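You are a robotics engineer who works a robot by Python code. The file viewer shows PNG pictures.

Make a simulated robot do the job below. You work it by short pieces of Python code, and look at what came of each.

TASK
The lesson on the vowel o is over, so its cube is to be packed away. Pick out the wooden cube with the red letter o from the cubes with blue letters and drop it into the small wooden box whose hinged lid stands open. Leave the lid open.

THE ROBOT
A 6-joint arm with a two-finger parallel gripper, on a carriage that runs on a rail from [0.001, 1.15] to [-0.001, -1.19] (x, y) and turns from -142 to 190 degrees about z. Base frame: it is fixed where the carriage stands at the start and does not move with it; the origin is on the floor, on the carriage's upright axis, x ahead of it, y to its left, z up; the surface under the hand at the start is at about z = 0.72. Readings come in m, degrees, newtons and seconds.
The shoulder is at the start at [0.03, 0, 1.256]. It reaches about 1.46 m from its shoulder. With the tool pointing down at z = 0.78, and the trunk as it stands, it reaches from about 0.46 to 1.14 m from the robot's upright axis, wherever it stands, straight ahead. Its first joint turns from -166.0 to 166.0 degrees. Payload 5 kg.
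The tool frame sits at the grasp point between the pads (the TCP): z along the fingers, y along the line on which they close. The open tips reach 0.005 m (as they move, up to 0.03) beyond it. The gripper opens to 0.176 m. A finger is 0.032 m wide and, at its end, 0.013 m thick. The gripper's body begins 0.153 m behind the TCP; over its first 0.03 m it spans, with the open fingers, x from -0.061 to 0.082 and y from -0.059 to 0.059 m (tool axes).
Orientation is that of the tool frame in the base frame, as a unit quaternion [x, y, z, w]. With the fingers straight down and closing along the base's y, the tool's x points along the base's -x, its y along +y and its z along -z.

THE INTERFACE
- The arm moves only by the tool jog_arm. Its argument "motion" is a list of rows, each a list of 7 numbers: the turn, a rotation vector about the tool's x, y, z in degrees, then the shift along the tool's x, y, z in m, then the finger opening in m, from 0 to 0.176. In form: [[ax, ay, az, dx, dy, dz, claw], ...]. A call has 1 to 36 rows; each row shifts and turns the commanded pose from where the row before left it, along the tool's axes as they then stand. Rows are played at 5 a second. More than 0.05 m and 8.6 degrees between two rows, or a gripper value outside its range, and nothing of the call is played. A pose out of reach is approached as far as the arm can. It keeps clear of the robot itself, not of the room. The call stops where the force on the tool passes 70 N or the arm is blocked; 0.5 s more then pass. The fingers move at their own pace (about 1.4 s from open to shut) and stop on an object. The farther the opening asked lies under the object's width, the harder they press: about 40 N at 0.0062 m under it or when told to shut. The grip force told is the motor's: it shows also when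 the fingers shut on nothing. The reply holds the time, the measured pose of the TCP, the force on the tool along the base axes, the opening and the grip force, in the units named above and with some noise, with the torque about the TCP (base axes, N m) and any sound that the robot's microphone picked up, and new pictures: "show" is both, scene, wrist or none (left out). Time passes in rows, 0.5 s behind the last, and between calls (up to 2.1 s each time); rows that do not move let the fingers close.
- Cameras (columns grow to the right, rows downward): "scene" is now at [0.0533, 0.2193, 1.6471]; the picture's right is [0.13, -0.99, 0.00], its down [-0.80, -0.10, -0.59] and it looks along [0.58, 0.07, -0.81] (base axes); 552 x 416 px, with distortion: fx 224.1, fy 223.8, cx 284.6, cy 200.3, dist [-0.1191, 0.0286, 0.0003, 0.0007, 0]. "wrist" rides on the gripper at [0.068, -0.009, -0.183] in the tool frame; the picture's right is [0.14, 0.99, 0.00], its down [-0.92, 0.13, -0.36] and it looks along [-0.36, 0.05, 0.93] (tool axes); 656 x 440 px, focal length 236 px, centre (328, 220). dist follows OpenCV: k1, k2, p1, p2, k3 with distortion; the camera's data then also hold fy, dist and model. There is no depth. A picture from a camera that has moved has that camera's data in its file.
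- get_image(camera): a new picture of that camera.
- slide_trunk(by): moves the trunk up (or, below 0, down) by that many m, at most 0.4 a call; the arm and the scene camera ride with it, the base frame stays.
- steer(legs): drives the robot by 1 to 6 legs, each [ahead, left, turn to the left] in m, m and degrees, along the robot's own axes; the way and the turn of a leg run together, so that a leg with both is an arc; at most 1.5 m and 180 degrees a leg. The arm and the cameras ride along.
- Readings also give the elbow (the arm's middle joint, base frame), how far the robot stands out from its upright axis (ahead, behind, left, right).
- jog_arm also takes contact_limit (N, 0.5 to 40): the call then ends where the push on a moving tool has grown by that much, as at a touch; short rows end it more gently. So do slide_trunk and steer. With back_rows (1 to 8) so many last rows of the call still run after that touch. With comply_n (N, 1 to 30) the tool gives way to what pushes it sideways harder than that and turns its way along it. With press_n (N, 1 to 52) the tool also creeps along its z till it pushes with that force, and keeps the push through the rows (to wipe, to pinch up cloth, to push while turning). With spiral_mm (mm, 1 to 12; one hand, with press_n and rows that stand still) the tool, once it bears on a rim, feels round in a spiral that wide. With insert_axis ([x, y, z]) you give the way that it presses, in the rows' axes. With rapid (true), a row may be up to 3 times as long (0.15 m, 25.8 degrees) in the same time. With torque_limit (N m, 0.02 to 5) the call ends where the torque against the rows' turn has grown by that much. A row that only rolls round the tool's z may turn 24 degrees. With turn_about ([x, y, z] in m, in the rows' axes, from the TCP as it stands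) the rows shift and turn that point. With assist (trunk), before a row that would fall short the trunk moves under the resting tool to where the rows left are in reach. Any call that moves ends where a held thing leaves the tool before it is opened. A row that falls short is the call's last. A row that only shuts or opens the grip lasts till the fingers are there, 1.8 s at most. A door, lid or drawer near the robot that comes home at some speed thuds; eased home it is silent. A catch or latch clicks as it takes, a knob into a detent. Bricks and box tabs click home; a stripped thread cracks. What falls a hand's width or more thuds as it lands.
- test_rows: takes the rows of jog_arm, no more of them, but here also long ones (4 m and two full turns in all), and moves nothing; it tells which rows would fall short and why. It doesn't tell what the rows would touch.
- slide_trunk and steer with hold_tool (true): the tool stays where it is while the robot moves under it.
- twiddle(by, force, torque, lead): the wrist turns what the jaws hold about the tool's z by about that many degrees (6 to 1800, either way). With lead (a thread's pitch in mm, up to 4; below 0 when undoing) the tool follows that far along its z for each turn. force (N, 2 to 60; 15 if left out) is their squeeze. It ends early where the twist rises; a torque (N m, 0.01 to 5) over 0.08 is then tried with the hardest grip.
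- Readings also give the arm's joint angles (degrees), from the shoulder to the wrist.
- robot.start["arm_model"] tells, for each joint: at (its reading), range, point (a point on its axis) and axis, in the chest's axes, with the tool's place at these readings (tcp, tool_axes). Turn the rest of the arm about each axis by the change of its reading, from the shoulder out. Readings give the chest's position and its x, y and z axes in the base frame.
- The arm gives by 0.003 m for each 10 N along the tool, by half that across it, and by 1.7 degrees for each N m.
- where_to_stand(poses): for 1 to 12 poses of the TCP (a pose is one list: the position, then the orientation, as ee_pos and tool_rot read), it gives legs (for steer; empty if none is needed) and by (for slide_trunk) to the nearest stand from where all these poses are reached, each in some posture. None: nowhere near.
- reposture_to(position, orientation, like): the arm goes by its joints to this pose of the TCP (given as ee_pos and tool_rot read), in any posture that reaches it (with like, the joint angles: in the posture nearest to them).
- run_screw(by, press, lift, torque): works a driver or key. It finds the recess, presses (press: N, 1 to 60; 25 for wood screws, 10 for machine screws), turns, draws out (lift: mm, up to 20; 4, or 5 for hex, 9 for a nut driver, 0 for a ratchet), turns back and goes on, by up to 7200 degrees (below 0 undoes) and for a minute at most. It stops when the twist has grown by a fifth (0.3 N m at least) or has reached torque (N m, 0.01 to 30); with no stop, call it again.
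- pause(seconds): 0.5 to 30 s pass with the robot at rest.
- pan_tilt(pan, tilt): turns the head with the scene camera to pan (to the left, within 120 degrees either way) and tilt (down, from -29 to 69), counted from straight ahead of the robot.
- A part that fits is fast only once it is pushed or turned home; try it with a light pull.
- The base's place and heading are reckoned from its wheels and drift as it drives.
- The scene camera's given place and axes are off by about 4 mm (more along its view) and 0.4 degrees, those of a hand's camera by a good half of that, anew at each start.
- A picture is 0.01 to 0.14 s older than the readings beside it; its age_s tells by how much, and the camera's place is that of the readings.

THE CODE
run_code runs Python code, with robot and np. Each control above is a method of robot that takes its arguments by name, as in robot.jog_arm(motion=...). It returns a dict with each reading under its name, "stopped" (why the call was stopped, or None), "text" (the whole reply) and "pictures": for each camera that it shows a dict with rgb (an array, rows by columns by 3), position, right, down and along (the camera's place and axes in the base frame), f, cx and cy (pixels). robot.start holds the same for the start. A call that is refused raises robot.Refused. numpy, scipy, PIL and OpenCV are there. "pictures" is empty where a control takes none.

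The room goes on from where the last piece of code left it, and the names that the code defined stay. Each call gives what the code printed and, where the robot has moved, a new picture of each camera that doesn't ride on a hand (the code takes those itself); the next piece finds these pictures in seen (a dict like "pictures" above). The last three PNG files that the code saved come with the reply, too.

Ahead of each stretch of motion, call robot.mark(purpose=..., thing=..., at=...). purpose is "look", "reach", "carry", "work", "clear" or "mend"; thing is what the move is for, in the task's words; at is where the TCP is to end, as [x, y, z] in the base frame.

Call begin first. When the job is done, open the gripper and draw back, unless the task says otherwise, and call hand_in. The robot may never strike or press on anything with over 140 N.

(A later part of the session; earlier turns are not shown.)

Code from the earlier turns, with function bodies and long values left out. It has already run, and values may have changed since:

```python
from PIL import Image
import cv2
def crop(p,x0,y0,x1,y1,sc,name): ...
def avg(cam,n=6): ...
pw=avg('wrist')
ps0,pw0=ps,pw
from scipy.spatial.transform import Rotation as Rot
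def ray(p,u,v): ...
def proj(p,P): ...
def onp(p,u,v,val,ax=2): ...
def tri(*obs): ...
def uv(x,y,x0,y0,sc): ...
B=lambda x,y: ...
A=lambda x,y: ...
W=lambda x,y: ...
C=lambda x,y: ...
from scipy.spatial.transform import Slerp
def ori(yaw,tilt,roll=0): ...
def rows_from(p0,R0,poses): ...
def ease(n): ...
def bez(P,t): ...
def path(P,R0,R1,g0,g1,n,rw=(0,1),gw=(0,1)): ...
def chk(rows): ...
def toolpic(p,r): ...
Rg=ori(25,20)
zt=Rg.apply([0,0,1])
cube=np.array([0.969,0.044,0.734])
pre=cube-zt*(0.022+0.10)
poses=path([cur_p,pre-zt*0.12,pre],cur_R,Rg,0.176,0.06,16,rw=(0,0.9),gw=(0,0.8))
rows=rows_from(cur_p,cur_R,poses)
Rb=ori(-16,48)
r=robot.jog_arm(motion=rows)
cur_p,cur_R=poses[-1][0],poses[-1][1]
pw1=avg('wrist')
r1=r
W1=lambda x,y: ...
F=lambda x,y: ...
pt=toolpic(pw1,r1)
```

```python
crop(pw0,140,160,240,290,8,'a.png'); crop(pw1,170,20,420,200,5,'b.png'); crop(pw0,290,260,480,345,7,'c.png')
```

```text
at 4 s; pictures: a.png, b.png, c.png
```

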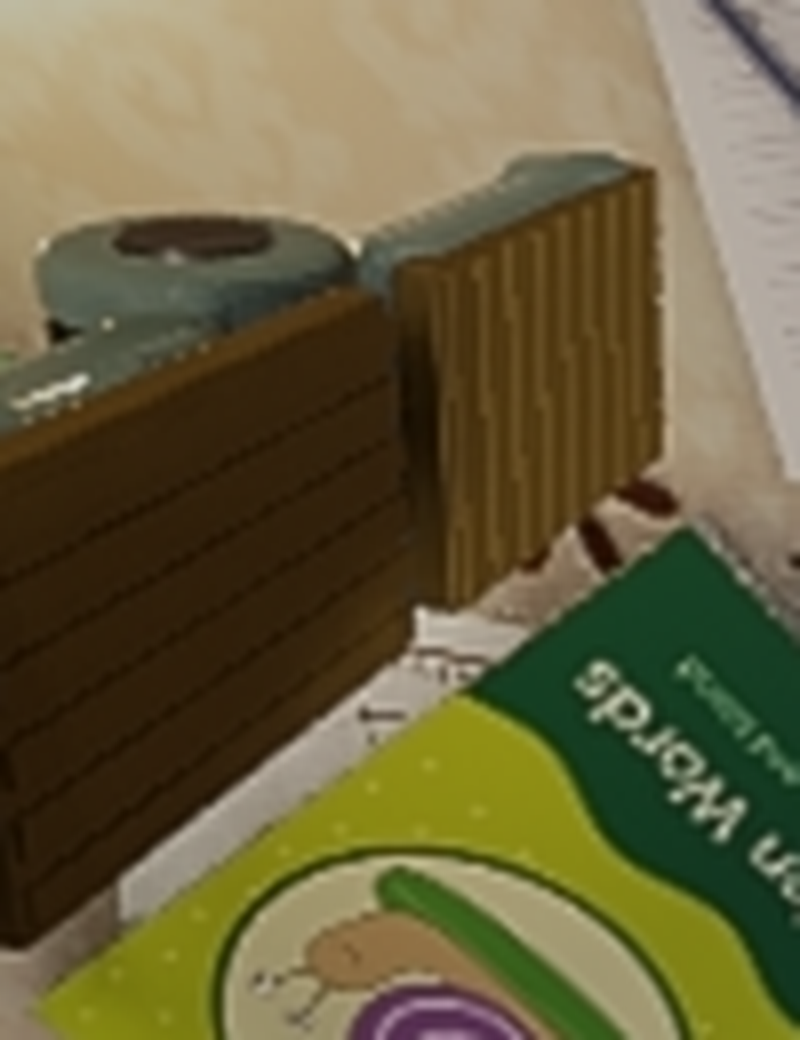

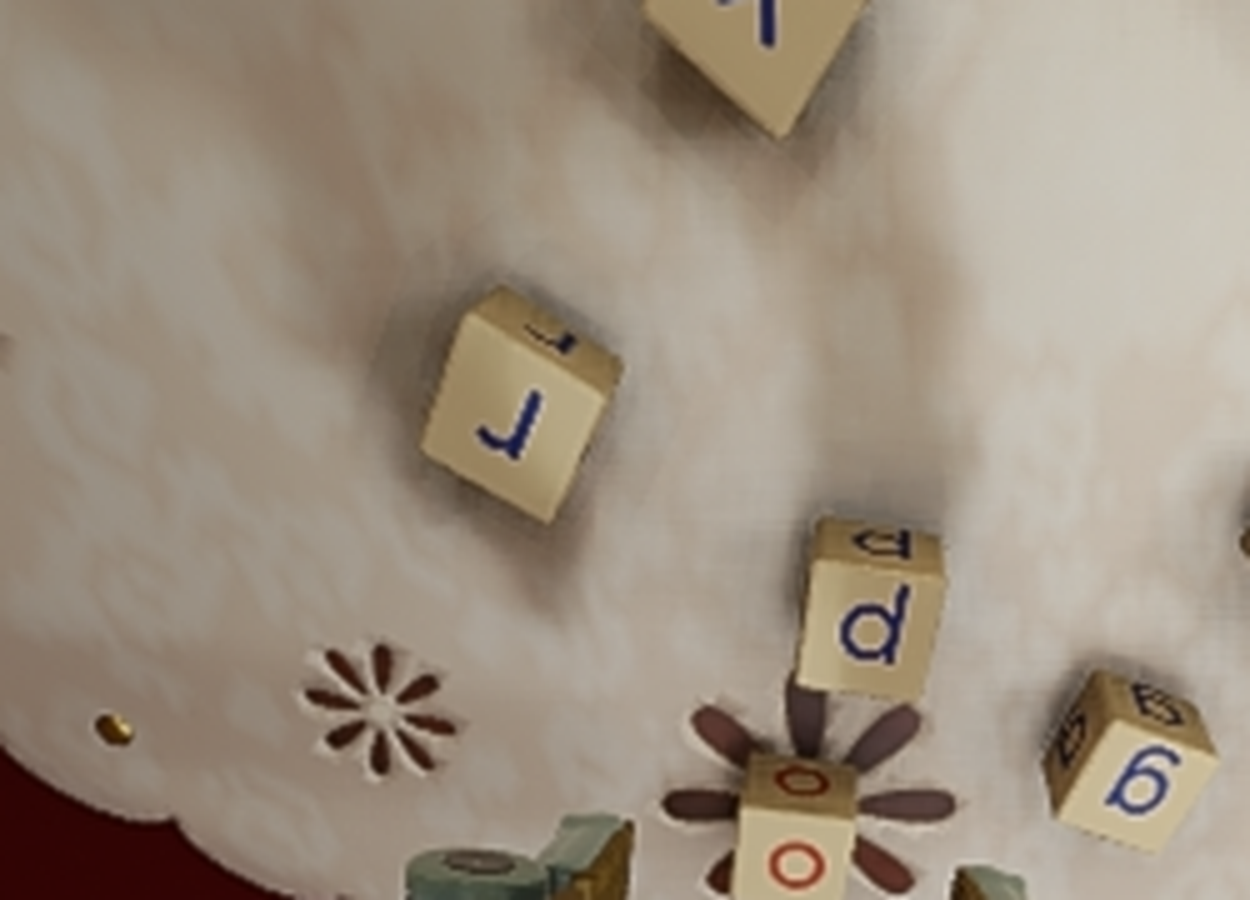

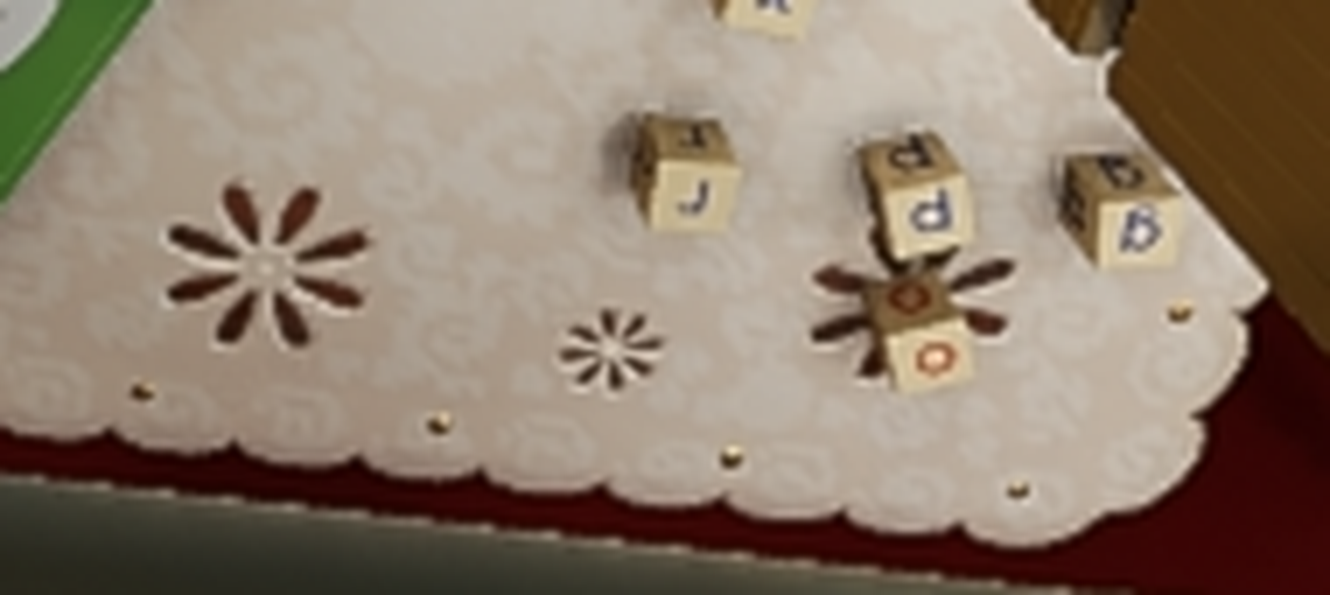

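```python
from scipy.optimize import least_squares
B1=lambda x,y: uv(x,y,170,20,5); C0=lambda x,y: uv(x,y,290,260,7); L0=lambda x,y: uv(x,y,140,160,8)
def adj(p,d):
    M=np.array([p['right'],p['down'],p['along']]).T; q=dict(p)
    q['position']=p['position']+M@d[:3]; M2=M@Rot.from_rotvec(d[3:6],degrees=True).as_matrix()
    q['right'],q['down'],q['along']=M2.T; return q
# name, level(0 cloth,1 top, 2 stud), w0, w1, scene
feats=[('o',1,C0(936,358),W1(499,441),A(358,135)),
('r',1,C0(693,198),B1(515,425),A(628,266)),
('x',1,W(326,472),F(647,31),A(622,433)),
('p',1,C0(931,214),B1(868,632),None),
('fl',0,C0(611,349),B1(380,710),A(600,147)),
('FL',0,C0(265,266),F(261,167),A(945,215)),
('s1',2,C0(142,391),F(181,231),None),
('s2',2,C0(439,423),B1(114,729),A(738,77)),
('s4',2,C0(1017,490),W1(562,754),A(178,20)),
]
X0=np.array([tri((pw0,*f[2]),(pw1,*f[3]))[0] for f in feats]); print(X0)
pt0=toolpic(pw0,robot.start); pt1=toolpic(pw1,r1)
def res(v):
    dw,ds=v[:6],v[6:12]; zc,sz,z0,z1,hw=v[12:17]; XY=v[17:17+2*len(feats)].reshape(-1,2); e0,e1=v[-12:-6],v[-6:]
    a,b,c=adj(adj(pw0,dw),e0),adj(adj(pw1,dw),e1),adj(ps0,ds); out=[]
    for f,xy in zip(feats,XY):
        P=np.r_[xy,zc+[0,sz,0.002][f[1]]]
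        out+=list((proj(a,P)[0]-f[2])/0.4)+list((proj(b,P)[0]-f[3])/0.4)
        if f[4] is not None: out+=list((proj(c,P)[0]-f[4])/0.6)
    t0,t1=adj(pt0,dw),adj(pt1,dw)
    for t,P,o in [(t0,[hw,.088,z0],W(578,82)),(t0,[-hw,.088,z0],W(493,342)),(t0,[hw,-.088,z0],L0(655,170)),(t0,[-hw,-.088,z0],L0(664,452)),
                  (t1,[hw,.03,z1],W1(725,445)),(t1,[-hw,.03,z1],W1(680,655)),(t1,[hw,-.03,z1],W1(272,381)),(t1,[-hw,-.03,z1],W1(252,598))]:
        out+=list((proj(t,np.array(P))[0]-o)/0.7)
    out+=list(dw[:3]/0.0025)+list(dw[3:]/0.25)+list(ds[:3]/0.005)+list(ds[3:]/0.4)+[(sz-0.03)/0.002,(z0-0.005)/0.002,(hw-0.016)/0.001]
    for e in(e0,e1): out+=list(e[:3]/0.0004)+list(e[3:]/0.06)
    return np.array(out)
v0=np.r_[np.zeros(12),0.715,0.03,0.005,0.03,0.016,X0[:,:2].ravel(),np.zeros(12)]
so=least_squares(res,v0,x_scale='jac'); v=so.x
print(v[:6],v[6:12],v[12:17],v[17:19]); print(np.round(so.fun,1)); print(np.sqrt(np.diag(np.linalg.inv(so.jac.T@so.jac)))[:19])
dw,ds=v[:6],v[6:12]
a1=adj(pw1,dw); q=np.array([onp(a1,*W1(*b),v[12]+v[13]) for b in [(418,358),(582,375),(561,511),(408,490)]]); print(q,q.mean(0),np.linalg.norm(q-np.roll(q,1,0),axis=1))
```

```text
[[ 0.976   0.0481  0.739 ]
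 [ 0.9164 -0.0592  0.7402]
 [ 0.8293 -0.0514  0.741 ]
 [ 0.9135  0.0282  0.7373]
 [ 1.011  -0.0635  0.7139]
 [ 0.9913 -0.2041  0.7132]
 [ 1.0573 -0.244   0.7144]
 [ 1.0575 -0.1238  0.714 ]
 [ 1.0633  0.1201  0.709 ]]
[ 0.0033  0.0004 -0.0012 -0.3014 -0.0724 -0.0587] [-0.      0.0028  0.0005 -0.4273  0.0236  0.099 ] [0.7165 0.03   0.005  0.0285 0.0154] [0.9733 0.0486]
[-0.4 -0.1  0.2  0.1 -0.2 -0.1  0.8 -0.4 -0.4  0.1 -0.1  0.1  0.6 -0.5
 -0.3  0.1 -0.2  0.  -0.6  0.6  0.4 -0.1 -0.7 -0.1  0.4  0.1  0.5 -0.2
 -0.5  0.6  0.3 -0.2 -0.1 -0.2  0.4  0.1 -0.1 -0.   0.3  0.4 -0.1 -0.1
  0.1  0.4 -0.1  0.1  0.   0.  -0.1  0.4 -1.7 -0.5 -1.1 -0.8 -1.4  0.4
 -1.6  0.5  1.2 -0.4  1.8  0.2  1.9  0.1  1.8  0.4  1.3  0.2 -0.5 -1.2
 -0.3 -0.2 -0.   0.6  0.1 -1.1  0.1  0.2 -0.   0.  -0.6 -0.1  0.2 -0.1
 -0.5 -0.3  0.1  0.2 -0.1  0.   0.1  0.2  0.1]
[0.0006 0.0008 0.0015 0.1417 0.1295 0.1264 0.0044 0.0044 0.0048 0.2129
 0.1998 0.3348 0.0024 0.0013 0.0015 0.002  0.0002 0.0015 0.001 ]
[[0.9666 0.0268 0.7464]
 [0.9531 0.0531 0.7464]
 [0.9804 0.0669 0.7464]
 [0.9928 0.0401 0.7464]] [0.9732 0.0467 0.7464] [0.0294 0.0296 0.0307 0.0296]
at 4 s; pictures: none, as the robot has not moved
```

```python
cube=np.array([0.9732,0.0467,0.7315]); Rg=ori(26,20); zt=Rg.apply([0,0,1])
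gp=cube-zt*0.0245+np.array([0.0005,0.0004,-0.0005]); print(gp)
poses=path([cur_p,gp-zt*0.04,gp],cur_R,Rg,0.06,0.052,7,rw=(0,0.6),gw=(0,0.6))
poses+=[(gp,Rg,0.052),(gp,Rg,0.024)]
rows=rows_from(cur_p,cur_R,poses); chk(rows)
robot.mark(purpose='reach',thing='wooden cube with the red letter o',at=[float(x) for x in gp])
r=robot.jog_arm(motion=rows); print(r['text'])
cur_p,cur_R=gp,Rg
pw2=avg('wrist',3); r2=r
crop(pw2,0,0,656,440,2,'a.png'); crop(pw2,258,130,398,270,7,'b.png')
```

```text
[0.9662 0.0434 0.754 ]
9 rows; max turn 0.31 max shift 0.0196
time_s: 6.4
ee_pos: [0.9655, 0.0422, 0.7541]
tool_rot: [-0.221, 0.96, 0.037, 0.168]
ft_force: [0.1, 0.3, 0.1]
mean force: [-0.11, -0.12, 0.26]
wrist_torque: [0.02, 0.03, 0.0]
opening: 0.024
grip_force: 0.0
joint angles: [0.5, 65.7, 0.0, 91.4, 60.1, 9.9, -84.8]
elbow: [0.6393, -0.0067, 1.4846]
joints allow a turn about the tool's z of: [260.0, -90.0]
trunk travel left (down, up): [-0.223, 0.127]
robot x, y, heading: [0.0002, 0.0019, 0.2]
stands out: [1.0, 0.247, 1.38, 1.42]
chest position: [-0.0008, 0.0014, 1.2565]
chest axes: [[1.0, 0.0, 0.0001], [0.0, 1.0, 0.0], [-0.0001, 0.0, 1.0]]
head pan, tilt: [7.2, 54.0]
at 6 s; pictures: scene, a.png, b.png
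```

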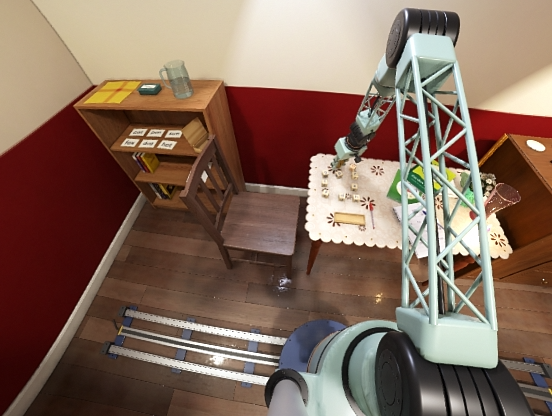

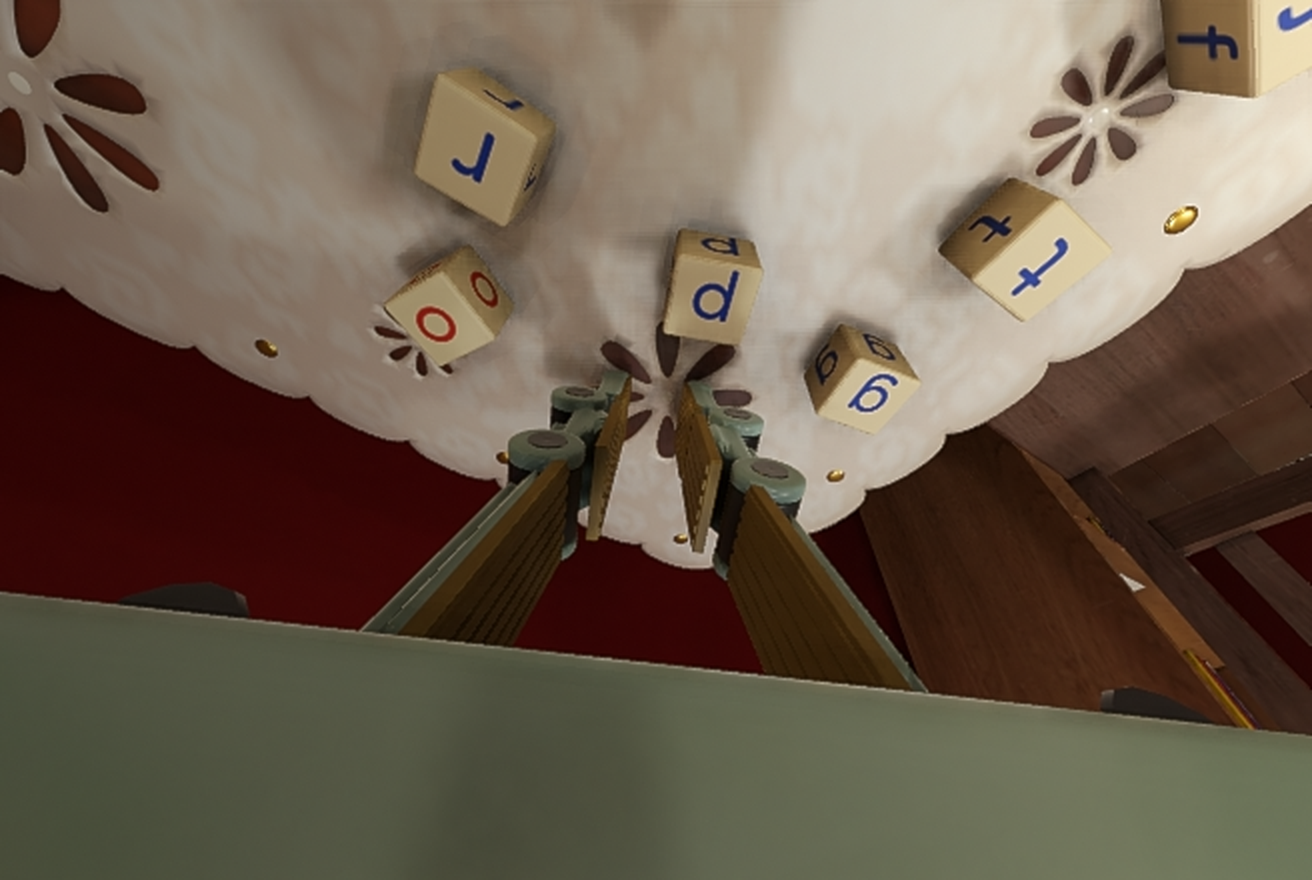

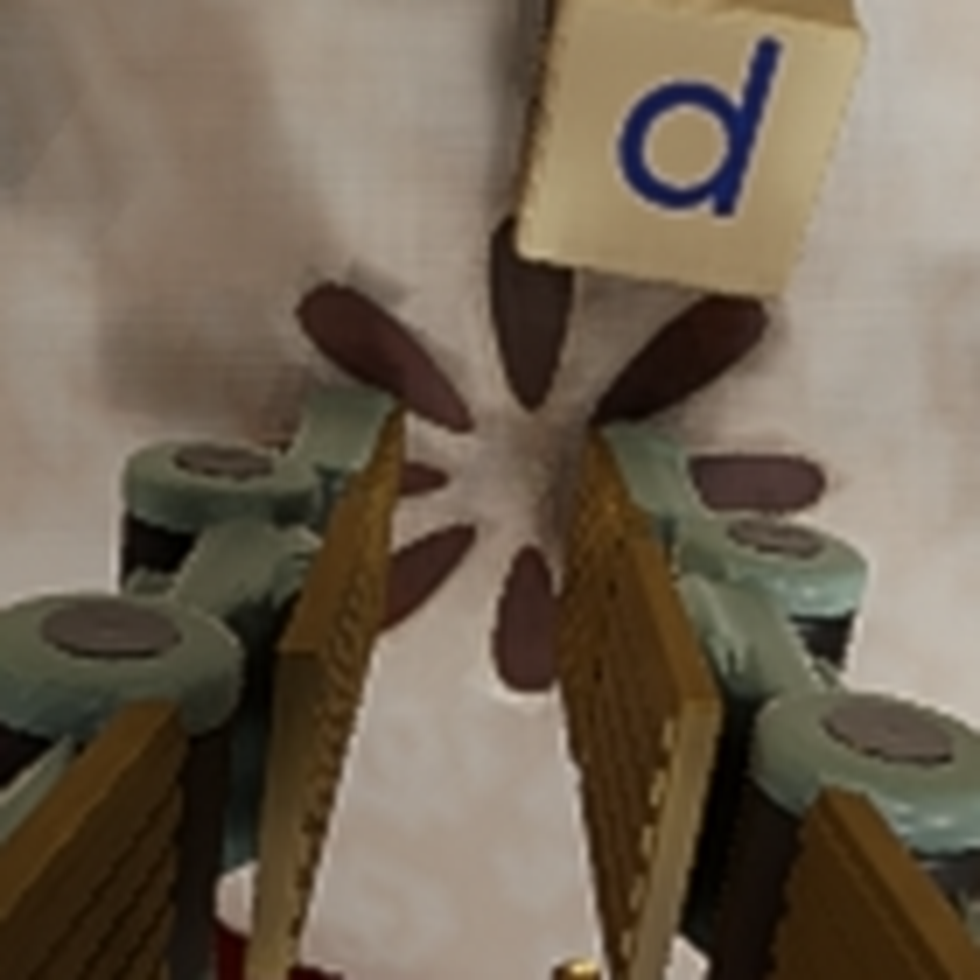

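```python
pw2b=avg('wrist',5); ps2=avg('scene',5)
print(np.abs(pw2b['rgb'].astype(int)-pw2['rgb']).max())
a2=adj(pw2b,dw); a0=adj(pw0,dw)
def draw(p,pts,x0,y0,x1,y1,sc,name,lines=()):
    im=np.array(Image.fromarray(p['rgb'][y0:y1,x0:x1]).resize(((x1-x0)*sc,(y1-y0)*sc),Image.LANCZOS))
    T=lambda P:tuple(int(round(c)) for c in ((proj(p,np.array(P,float))[0]+0.5-[x0,y0])*sc))
    for P in pts: cv2.drawMarker(im,T(P),(0,255,0),cv2.MARKER_CROSS,14,1)
    for L,col in lines:
        for P,Q in zip(L,L[1:]):
            P,Q=np.array(P,float),np.array(Q,float)
            for k in range(6): cv2.line(im,T(P+(Q-P)*k/6),T(P+(Q-P)*(k+1)/6),col,1,cv2.LINE_AA)
    Image.fromarray(im).save(name)
XY=v[17:17+2*len(feats)].reshape(-1,2)
pts=[np.r_[xy,v[12]+[0,v[13],0.002][f[1]]] for f,xy in zip(feats,XY)]
draw(a2,pts,0,0,656,300,2,'a.png')
crop(pw2b,170,20,300,200,6,'b.png')
crop(ps2,310,155,380,235,12,'c.png')
```

```text
7
at 6 s; pictures: a.png, b.png, c.png
```

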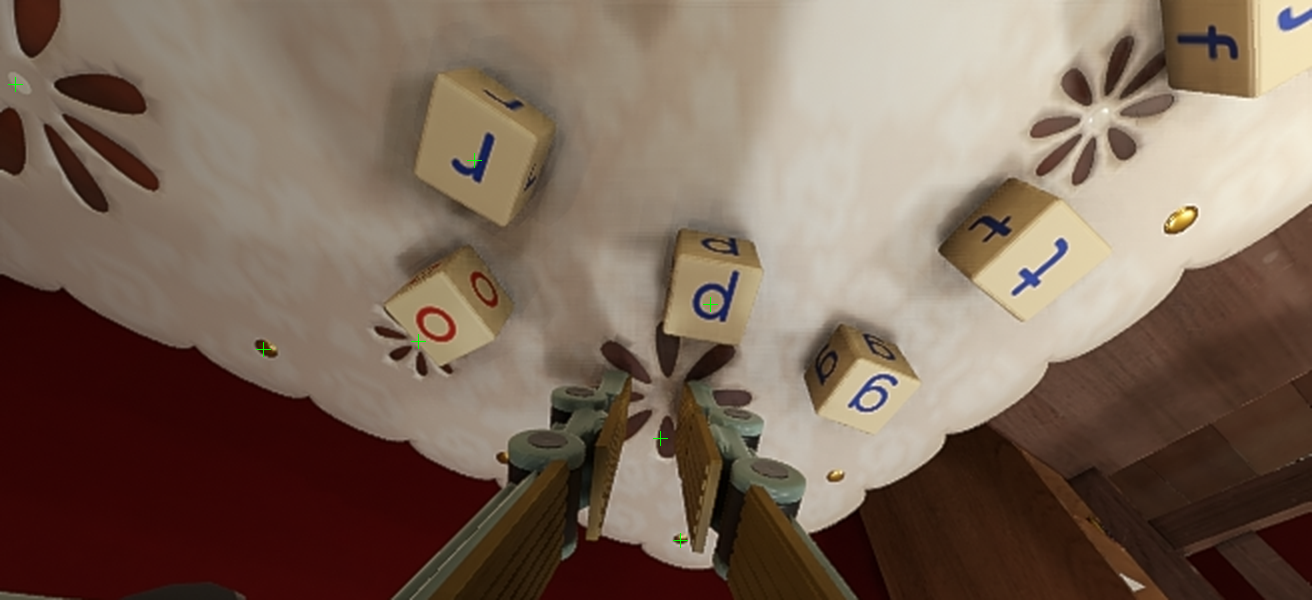

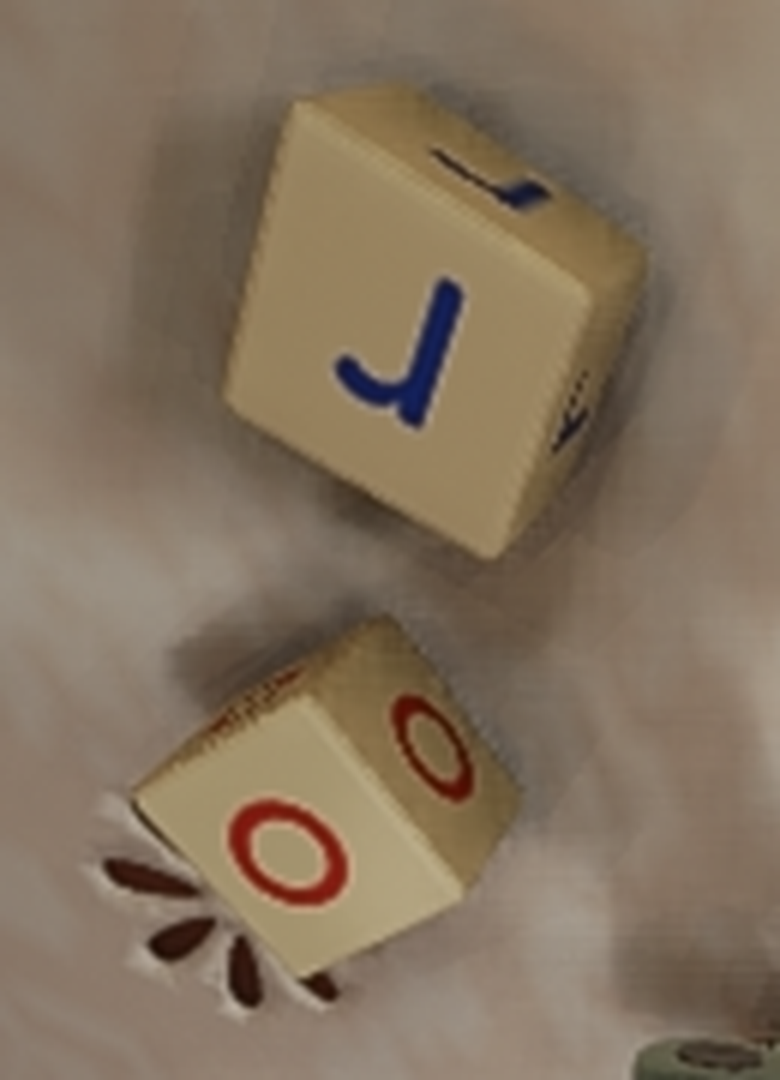

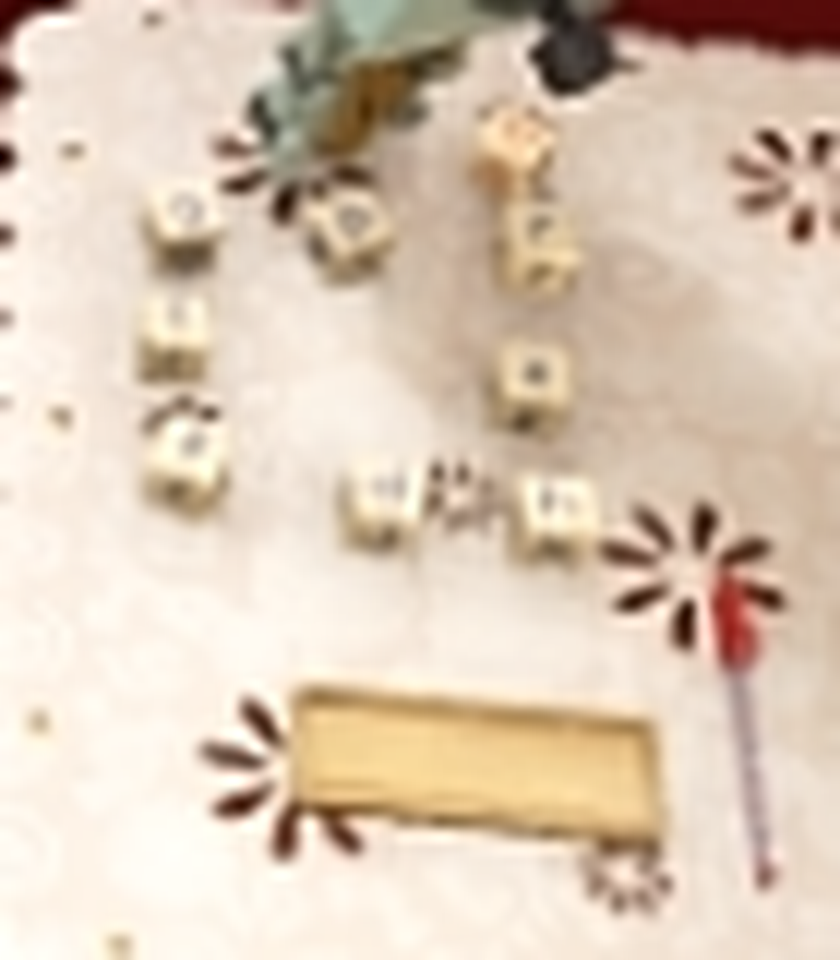

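```python
B2=lambda x,y: uv(x,y,170,20,6)
ztop=v[12]+v[13]
def sq(p,c,z):
    q=np.array([onp(p,*b,z) for b in c]); print(q,q.mean(0),np.linalg.norm(q-np.roll(q,1,0),axis=1))
    print([round(float(np.degrees(np.arctan2(*(q[(i+1)%4]-q[i])[1::-1]))),1) for i in range(4)]); return q
qo=sq(a2,[B2(*b) for b in [(131,798),(307,697),(466,893),(300,980)]],ztop)
print('o centre',onp(a2,*B2(288,853),ztop),'bottom',onp(a2,*B2(388,615),v[12]),onp(a2,*B2(524,803),v[12]))
qr=sq(a2,[B2(*b) for b in [(222,402),(298,100),(594,292),(493,562)]],ztop)
pt2=adj(toolpic(pw2,r2),dw)
print('tips',onp(pt2,*W1(402,408),0.0155,0),onp(pt2,*W1(592,430),0.0155,0))
print('mid pads',onp(pt2,*W1(314,655),0.0155,0),onp(pt2,*W1(688,708),0.0155,0))
```

```text
[[ 0.9796 -0.069   0.7464]
 [ 0.9545 -0.0546  0.7464]
 [ 0.9681 -0.0301  0.7464]
 [ 0.9937 -0.0439  0.7464]] [ 0.974  -0.0494  0.7464] [0.0287 0.029  0.028  0.0291]
[150.1, 60.9, -28.5, -119.3]
o centre [ 0.9758 -0.0507  0.7464] bottom [ 0.956  -0.0552  0.7165] [ 0.9707 -0.0301  0.7165]
[[ 0.929  -0.0708  0.7464]
 [ 0.9003 -0.0714  0.7464]
 [ 0.8989 -0.0431  0.7464]
 [ 0.928  -0.042   0.7464]] [ 0.9141 -0.0568  0.7464] [0.0288 0.0287 0.0284 0.0291]
[-178.9, 92.8, 2.0, -88.1]
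tips [ 0.0155 -0.014   0.0246] [0.0155 0.0109 0.0268]
mid pads [ 0.0155 -0.0168 -0.0599] [ 0.0155  0.0139 -0.0609]
at 6 s; pictures: none, as the robot has not moved
```

```python
am=robot.start['arm_model']; JI=[0,1,3,4,5,6]
def fk(q,chest=np.array([-0.0007,0.0014,1.2565]),links=False):
    R=np.eye(3); t=np.zeros(3); pts=[]
    for i in JI:
        a=np.array(am['axis'][i]); a=a/np.linalg.norm(a); c=np.array(am['point'][i])
        pts.append(R@c+t+chest)
        Ri=Rot.from_rotvec(a*np.radians(q[i]-am['at'][i])).as_matrix()
        t=t+R@(c-Ri@c); R=R@Ri
    p=R@np.array(am['tcp'])+t+chest; Q=Rot.from_matrix(R@np.array(am['tool_axes']).T)
    return (p,Q,pts) if links else (p,Q)
def ik(p,R,q0,chest=np.array([-0.0007,0.0014,1.2565])):
    q0=np.array(q0,float)
    def f(x):
        q=q0.copy(); q[JI]=x; a,b=fk(q,chest); return np.r_[(a-p)*1000,(b.inv()*R).as_rotvec(degrees=True)*5,(x-q0[JI])*0.01]
    s=least_squares(f,q0[JI]); q=q0.copy(); q[JI]=s.x; return q
print(fk(r['joint angles'])[0],r['ee_pos'])
cube=np.array([0.974,-0.0494,0.7315]); Rg=ori(-29,0)
pre=cube+[0,0,0.018+0.055]
poses=path([cur_p,cur_p+[-0.012,-0.005,0.085],pre+[0,0.005,0.035],pre],cur_R,Rg,0.024,0.054,13,rw=(0.12,0.97),gw=(0.05,0.5))
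rows=rows_from(cur_p,cur_R,poses); chk(rows)
q=r['joint angles']
for p,R,g in poses:
    q=ik(p,R,q); print(p,round(g,3),'lowest tip',min((p+R.apply([sx*0.016,sy*0.04,0.03]))[2] for sx in(-1,1) for sy in(-1,1)).round(3),q.round(0))
print(robot.test_rows(motion=rows)['text'])
```

```text
[0.9662 0.0429 0.7536] [0.9655, 0.0422, 0.7541]
13 rows; max turn 6.98 max shift 0.0154
[0.9649 0.0425 0.7633] 0.024 lowest tip 0.73 [  1.  65.   0.  92.  60.  10. -85.]
[0.9636 0.04   0.7761] 0.027 lowest tip 0.742 [  1.  64.   0.  93.  58.  10. -83.]
[0.9626 0.035  0.79  ] 0.032 lowest tip 0.756 [  1.  63.   0.  93.  47.  11. -69.]
[0.9623 0.0271 0.8033] 0.038 lowest tip 0.769 [  1.  62.   0.  92.  32.  12. -48.]
[0.963  0.0164 0.8142] 0.044 lowest tip 0.78 [  1.  61.   0.  91.  19.  15. -30.]
[0.9646 0.0037 0.8218] 0.051 lowest tip 0.788 [  1.  61.   0.  89.  11.  18. -16.]
[ 0.9667 -0.0097  0.8257] 0.054 lowest tip 0.792 [ 2. 61.  0. 86.  6. 22. -5.]
[ 0.9689 -0.0223  0.8261] 0.054 lowest tip 0.793 [ 2. 62.  0. 84.  3. 26.  4.]
[ 0.971  -0.033   0.8235] 0.054 lowest tip 0.791 [ 2. 63.  0. 81.  2. 30. 11.]
[ 0.9726 -0.041   0.8189] 0.054 lowest tip 0.787 [ 3. 64.  0. 79.  1. 34. 17.]
[ 0.9735 -0.046   0.8135] 0.054 lowest tip 0.783 [ 3. 65.  0. 76.  0. 37. 22.]
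[ 0.9739 -0.0485  0.8083] 0.054 lowest tip 0.778 [ 3. 66.  0. 75.  0. 39. 25.]
[ 0.974  -0.0494  0.8045] 0.054 lowest tip 0.774 [ 3. 67.  0. 74.  0. 39. 26.]
every row is in reach
at 6 s; pictures: scene
```

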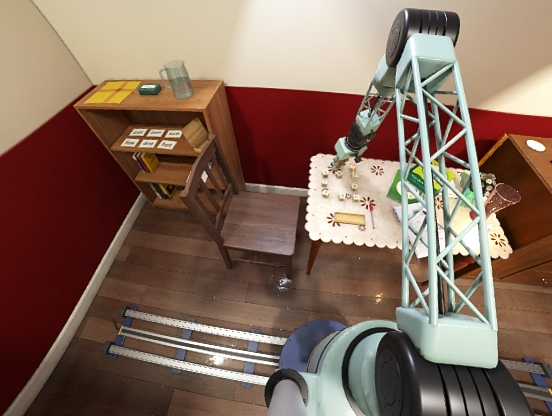

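```python
robot.mark(purpose='mend',thing='wooden cube with the red letter o',at=[float(x) for x in cube+[0,0,0.018]])
r=robot.jog_arm(motion=rows); print(r['text'])
cur_p,cur_R=poses[-1][0],poses[-1][1]
pw3=avg('wrist',4); r3=r; a3=adj(pw3,dw)
def cubelines(c,yaw,h=0.015):
    R=Rot.from_euler('z',yaw,degrees=True)
    return [([c+R.apply([x*h,y*h,z*h]) for x,y in [(-1,-1),(1,-1),(1,1),(-1,1),(-1,-1)]],(0,255,0) if z>0 else (0,255,255)) for z in(-1,1)]
crop(pw3,0,0,656,440,2,'a.png'); draw(a3,[],258,110,398,250,7,'b.png',cubelines(cube,-29))
```

```text
time_s: 9.5
ee_pos: [0.9761, -0.0512, 0.805]
tool_rot: [0.249, 0.969, 0.0, -0.002]
ft_force: [-0.5, 0.2, 0.4]
wrist_torque: [0.03, 0.03, 0.0]
opening: 0.054
grip_force: 0.1
joint angles: [3.1, 66.5, 0.0, 74.1, 0.1, 39.5, 25.7]
elbow: [0.6433, -0.0357, 1.4733]
joints allow a turn about the tool's z of: [140.0, -190.0]
trunk travel left (down, up): [-0.223, 0.127]
robot x, y, heading: [0.0002, 0.0019, 0.2]
stands out: [1.039, 0.247, 1.38, 1.42]
chest position: [-0.0007, 0.0014, 1.2566]
chest axes: [[1.0, 0.0, 0.0], [0.0, 1.0, 0.0], [0.0, 0.0, 1.0]]
head pan, tilt: [7.2, 54.0]
at 10 s; pictures: scene, a.png, b.png
```

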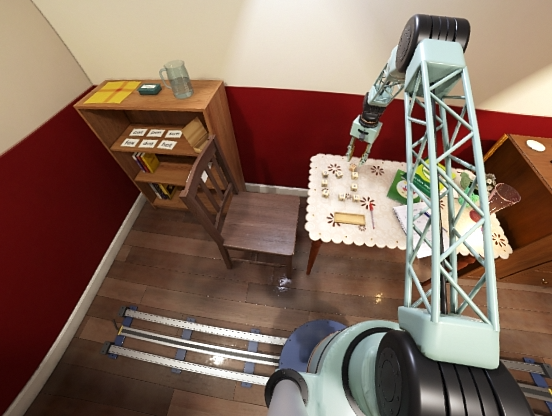

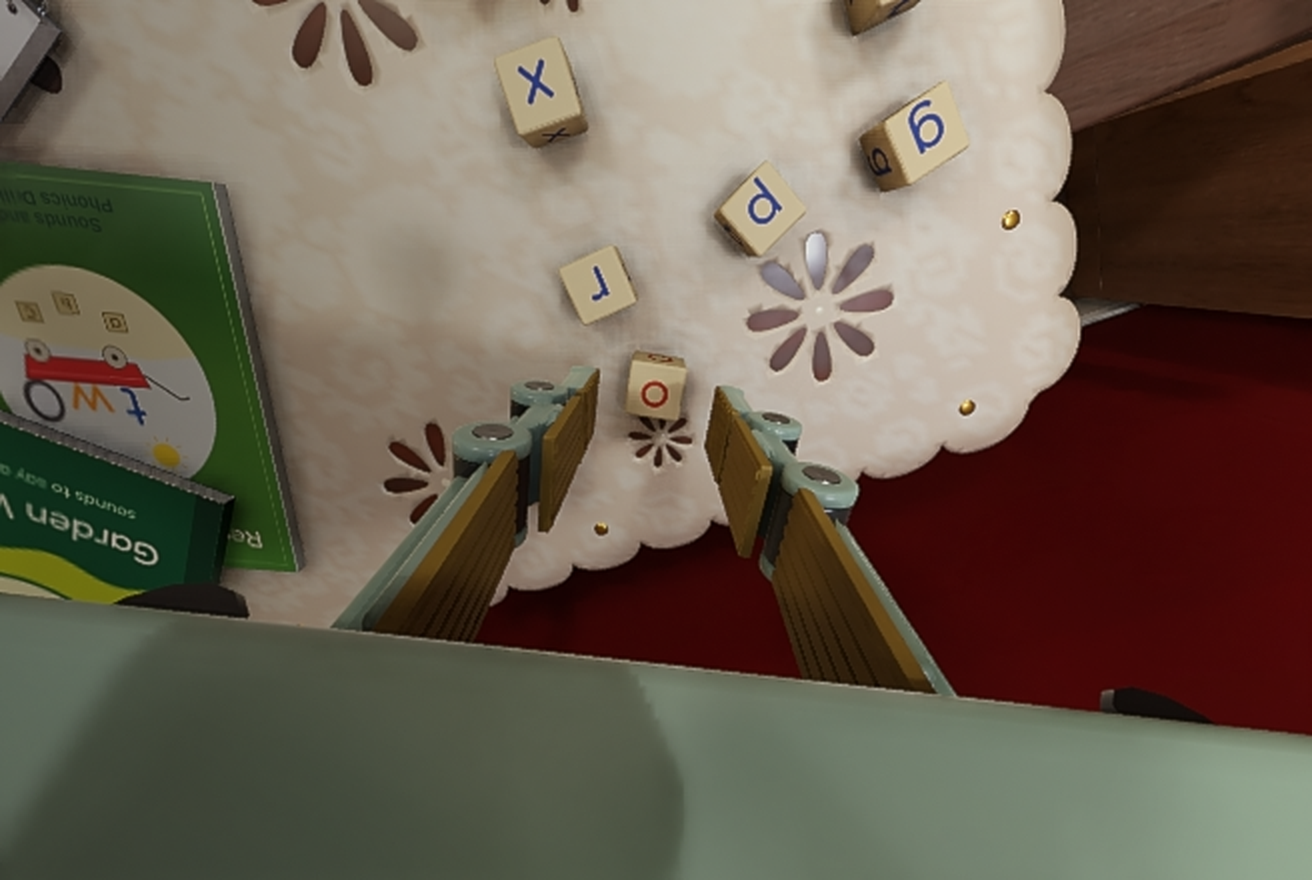

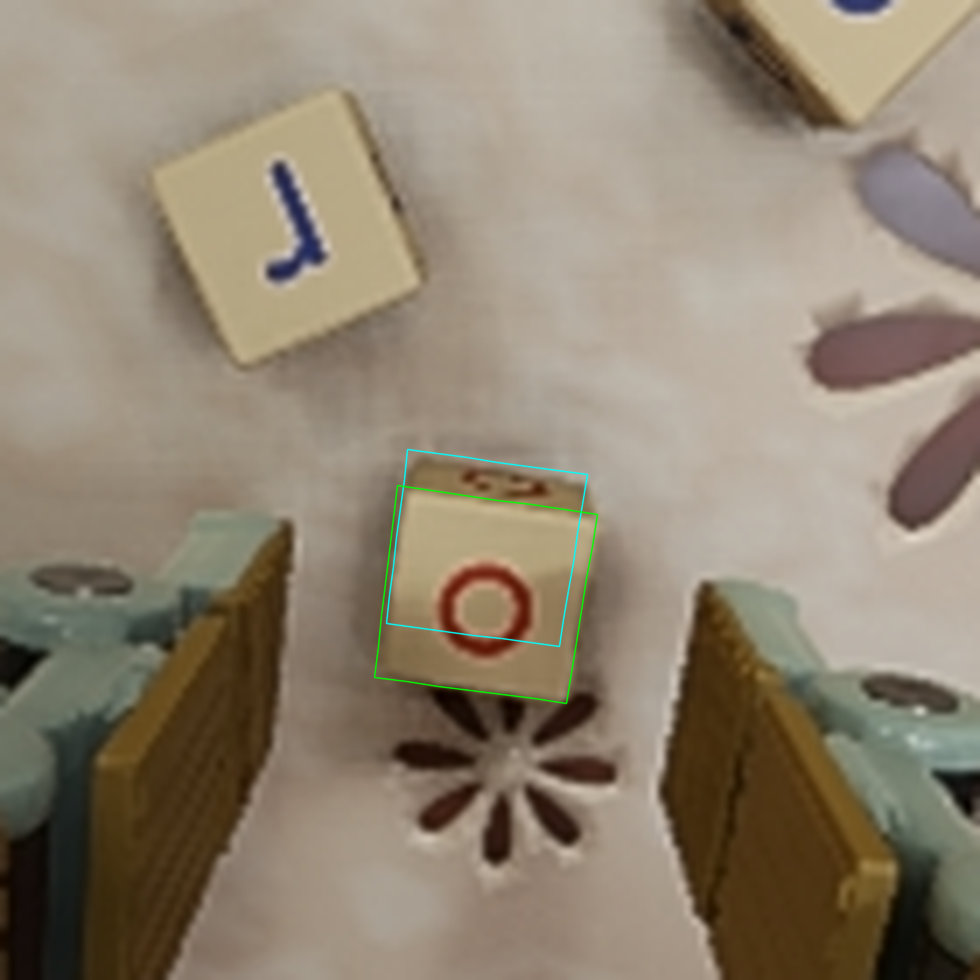

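```python
cur_p=np.array(r['ee_pos']); 
gp=np.array([0.9743,-0.0496,0.7495])
poses=path([cur_p,gp+[0,0,0.025],gp],cur_R,Rg,0.054,0.050,6,gw=(0,0.5))
rows=rows_from(cur_p,cur_R,poses); chk(rows)
robot.mark(purpose='mend',thing='wooden cube with the red letter o',at=[float(x) for x in gp])
r=robot.jog_arm(motion=rows,show='wrist'); print(r['text'])
cur_p=gp
p4=r['pictures']['wrist']; a4=adj(p4,dw)
draw(a4,[],258,130,398,270,7,'a.png',cubelines(cube,-29))
u,w_=proj(a4,cube+[0.0015,-0.001,0.015])[0].round().astype(int)
pat=p4['rgb'][w_-14:w_+15,u-14:u+15].astype(int)
red=((pat[...,0]>1.9*pat[...,1])&(pat[...,0]>60)).sum(); print('red px',red)
if r['stopped'] is None and red>40 and np.linalg.norm(r['ft_force'])<4:
    r=robot.jog_arm(motion=[[0,0,0,0,0,0,0.024],[0,0,0,0,0,0,0.024]],show='wrist'); print(r['text'])
    p5=r['pictures']['wrist']; draw(adj(p5,dw),[],258,130,398,270,7,'b.png',cubelines(cube,-29))
```

```text
6 rows; max turn 0.0 max shift 0.0122
time_s: 11.0
ee_pos: [0.9737, -0.0479, 0.7497]
tool_rot: [0.25, 0.968, -0.001, -0.002]
ft_force: [-0.1, 1.2, 1.3]
wrist_torque: [-0.01, -0.08, -0.01]
opening: 0.05
grip_force: 0.0
joint angles: [2.9, 70.5, 0.0, 72.4, 0.0, 37.3, 26.2]
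elbow: [0.6562, -0.0317, 1.4282]
joints allow a turn about the tool's z of: [140.0, -200.0]
trunk travel left (down, up): [-0.223, 0.127]
robot x, y, heading: [0.0002, 0.0019, 0.2]
stands out: [1.039, 0.247, 1.38, 1.42]
chest position: [-0.0009, 0.0015, 1.2566]
chest axes: [[1.0, 0.0, 0.0002], [0.0, 1.0, -0.0001], [-0.0002, 0.0001, 1.0]]
head pan, tilt: [7.2, 54.0]
red px 116
time_s: 12.6
ee_pos: [0.9734, -0.0477, 0.7492]
tool_rot: [0.25, 0.968, 0.0, -0.001]
ft_force: [-0.6, -1.1, 1.1]
mean force: [-0.16, -0.04, 2.05]
wrist_torque: [0.01, -0.03, 0.06]
opening: 0.0301
grip_force: 30.5
joint angles: [2.9, 70.4, 0.0, 72.7, 0.1, 37.0, 26.1]
elbow: [0.6564, -0.0341, 1.4318]
joints allow a turn about the tool's z of: [140.0, -200.0]
trunk travel left (down, up): [-0.223, 0.127]
robot x, y, heading: [0.0002, 0.0019, 0.2]
stands out: [1.038, 0.247, 1.38, 1.42]
chest position: [-0.0007, 0.0014, 1.2565]
chest axes: [[1.0, 0.0, 0.0], [0.0, 1.0, 0.0], [0.0, 0.0, 1.0]]
head pan, tilt: [7.2, 54.0]
at 13 s; pictures: scene, a.png, b.png
```

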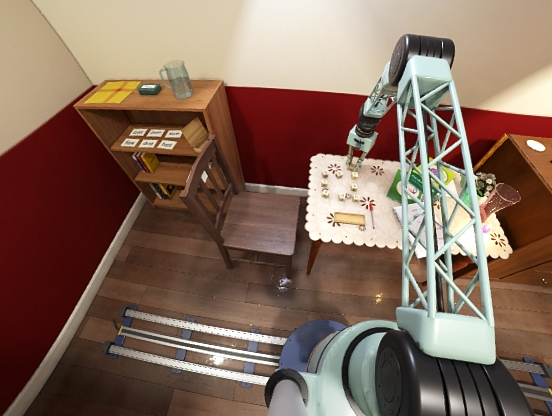

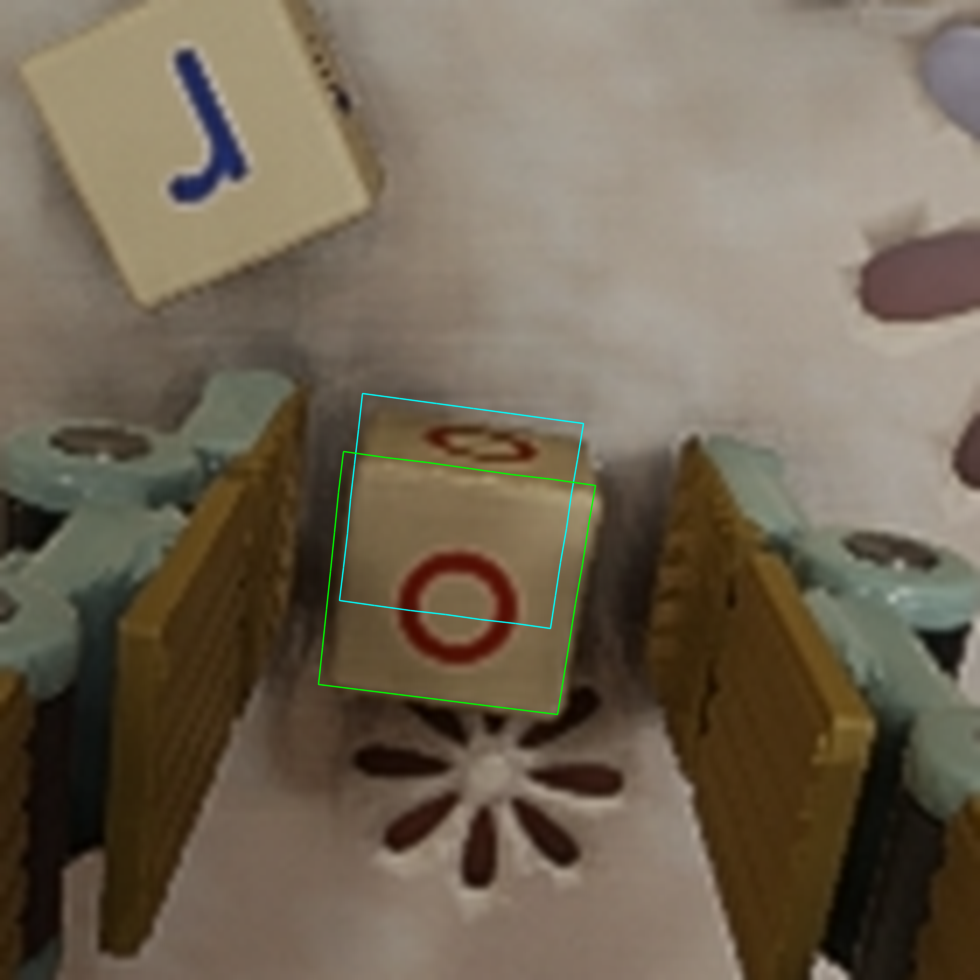

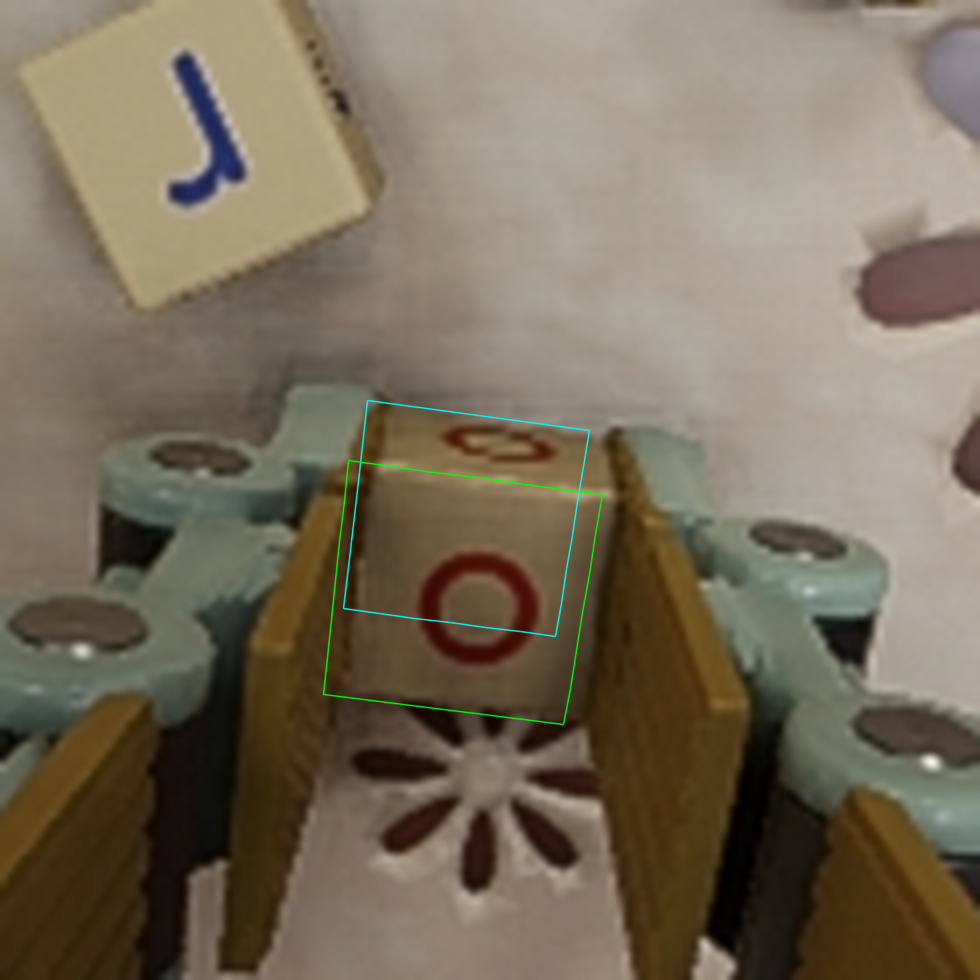

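```python
cur_p=np.array([0.9735,-0.0478,0.7495]); cur_R=ori(-29,0)
stage=np.array([0.80,-0.165,1.04])
def az(p,base=(0.029,0.0015)): return np.degrees(np.arctan2(p[1]-base[1],p[0]-base[0]))
def sm(x): x=np.clip(x,0,1); return 0.5*x+0.5*(3*x*x-2*x**3)
roll0=(ori(az(cur_p),0).inv()*cur_R).as_rotvec(degrees=True)[2]; print(roll0)
poses=[]
for s in ease(16):
    p=bez([cur_p,cur_p+[0,0,0.16],stage+[0.05,0.03,-0.04],stage],s); a=sm((s-0.1)/0.9)
    poses.append((p,ori(az(p),48*a,roll0*(1-a)),0.024))
rows=rows_from(cur_p,cur_R,poses); chk(rows)
q=r['joint angles']
for p,R,g in poses:
    q=ik(p,R,q); print(p,q.round(0))
print(robot.test_rows(motion=rows)['text'])
pf=np.array([1.06,-0.22,0.785]); qf=ik(pf,ori(az(pf),48),q); print(qf.round(0),fk(qf,links=True)[2])
```

```text
26.012047840039045
16 rows; max turn 5.88 max shift 0.0329
[ 0.9732 -0.048   0.7633] [ 3. 69.  0. 73.  0. 37. 26.]
[ 0.9717 -0.0491  0.7828] [ 3. 68.  0. 74.  0. 38. 26.]
[ 0.968  -0.0516  0.8065] [ 3. 66.  0. 76.  0. 37. 26.]
[ 0.9616 -0.0562  0.8329] [ 4. 63.  0. 80.  0. 34. 24.]
[ 0.9519 -0.063   0.8606] [ 4. 59.  0. 86. -0. 29. 23.]
[ 0.939  -0.072   0.8883] [ 5. 55.  0. 92. -0. 22. 20.]
[ 0.9233 -0.0829  0.9149] [ 5. 52.  0. 99. -0. 14. 18.]
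[ 0.9055 -0.0952  0.9398] [  6.  48.   0. 105.  -0.   5.  15.]
[ 0.8867 -0.108   0.9621] [  7.  46.   0. 112.   0.  -4.  12.]
[ 0.868  -0.1207  0.9816] [  8.  43.   0. 118.   0. -13.   9.]
[ 0.8505 -0.1325  0.9982] [  9.  42.   0. 123.   0. -21.   6.]
[ 0.8349 -0.1428  1.0118] [ 10.  41.   0. 127.   0. -28.   4.]
[ 0.8219 -0.1513  1.0225] [ 11.  41.   0. 130.   0. -34.   2.]
[ 0.8118 -0.1577  1.0306] [ 11.  40.   0. 132.   0. -38.   1.]
[ 0.8046 -0.1622  1.0364] [ 12.  40.   0. 134.   0. -41.   0.]
[ 0.8   -0.165  1.04 ] [ 12.  40.   0. 135.   0. -42.  -0.]
every row is in reach
[ 12.  69.   0.  93.   0. -31.  -0.] [array([0.0293, 0.0014, 1.0785]), array([0.0293, 0.0014, 1.2565]), array([ 0.6391, -0.1296,  1.4436]), array([ 0.7249, -0.148 ,  1.3132]), array([ 0.8181, -0.168 ,  1.0078]), array([ 0.8689, -0.1789,  0.961 ])]
at 13 s; pictures: scene
```

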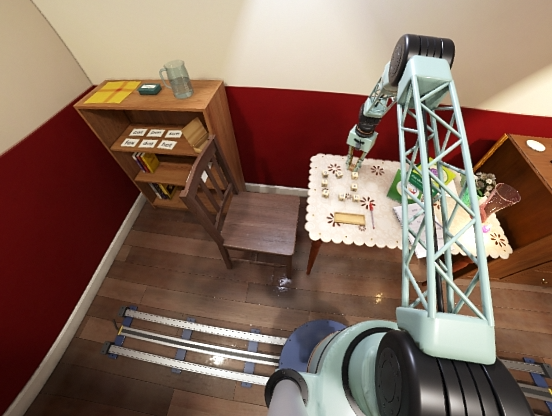

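```python
robot.mark(purpose='carry',thing='wooden cube with the red letter o',at=[0.80,0.885,1.04])
r=robot.jog_arm(motion=rows); print(r['text'])
cur_p,cur_R=poses[-1][0],poses[-1][1]
pw6=avg('wrist',4); r6=r; ps6=avg('scene',4)
crop(pw6,0,0,656,440,2,'a.png')
```

```text
time_s: 16.3
ee_pos: [0.7986, -0.167, 1.0387]
tool_rot: [0.097, 0.909, -0.045, 0.403]
ft_force: [-0.1, 0.4, -1.3]
wrist_torque: [-0.01, 0.04, 0.0]
opening: 0.0301
grip_force: 31.0
joint angles: [12.1, 39.8, 0.0, 134.8, 0.4, -42.4, -0.3]
elbow: [0.4677, -0.0937, 1.7261]
joints allow a turn about the tool's z of: [170.0, -170.0]
trunk travel left (down, up): [-0.223, 0.127]
robot x, y, heading: [0.0002, 0.0019, 0.2]
stands out: [0.836, 0.247, 1.38, 1.42]
chest position: [-0.0004, 0.0014, 1.2565]
chest axes: [[1.0, 0.0, -0.0003], [0.0, 1.0, 0.0], [0.0003, 0.0, 1.0]]
head pan, tilt: [7.2, 54.0]
at 16 s; pictures: scene, a.png
```

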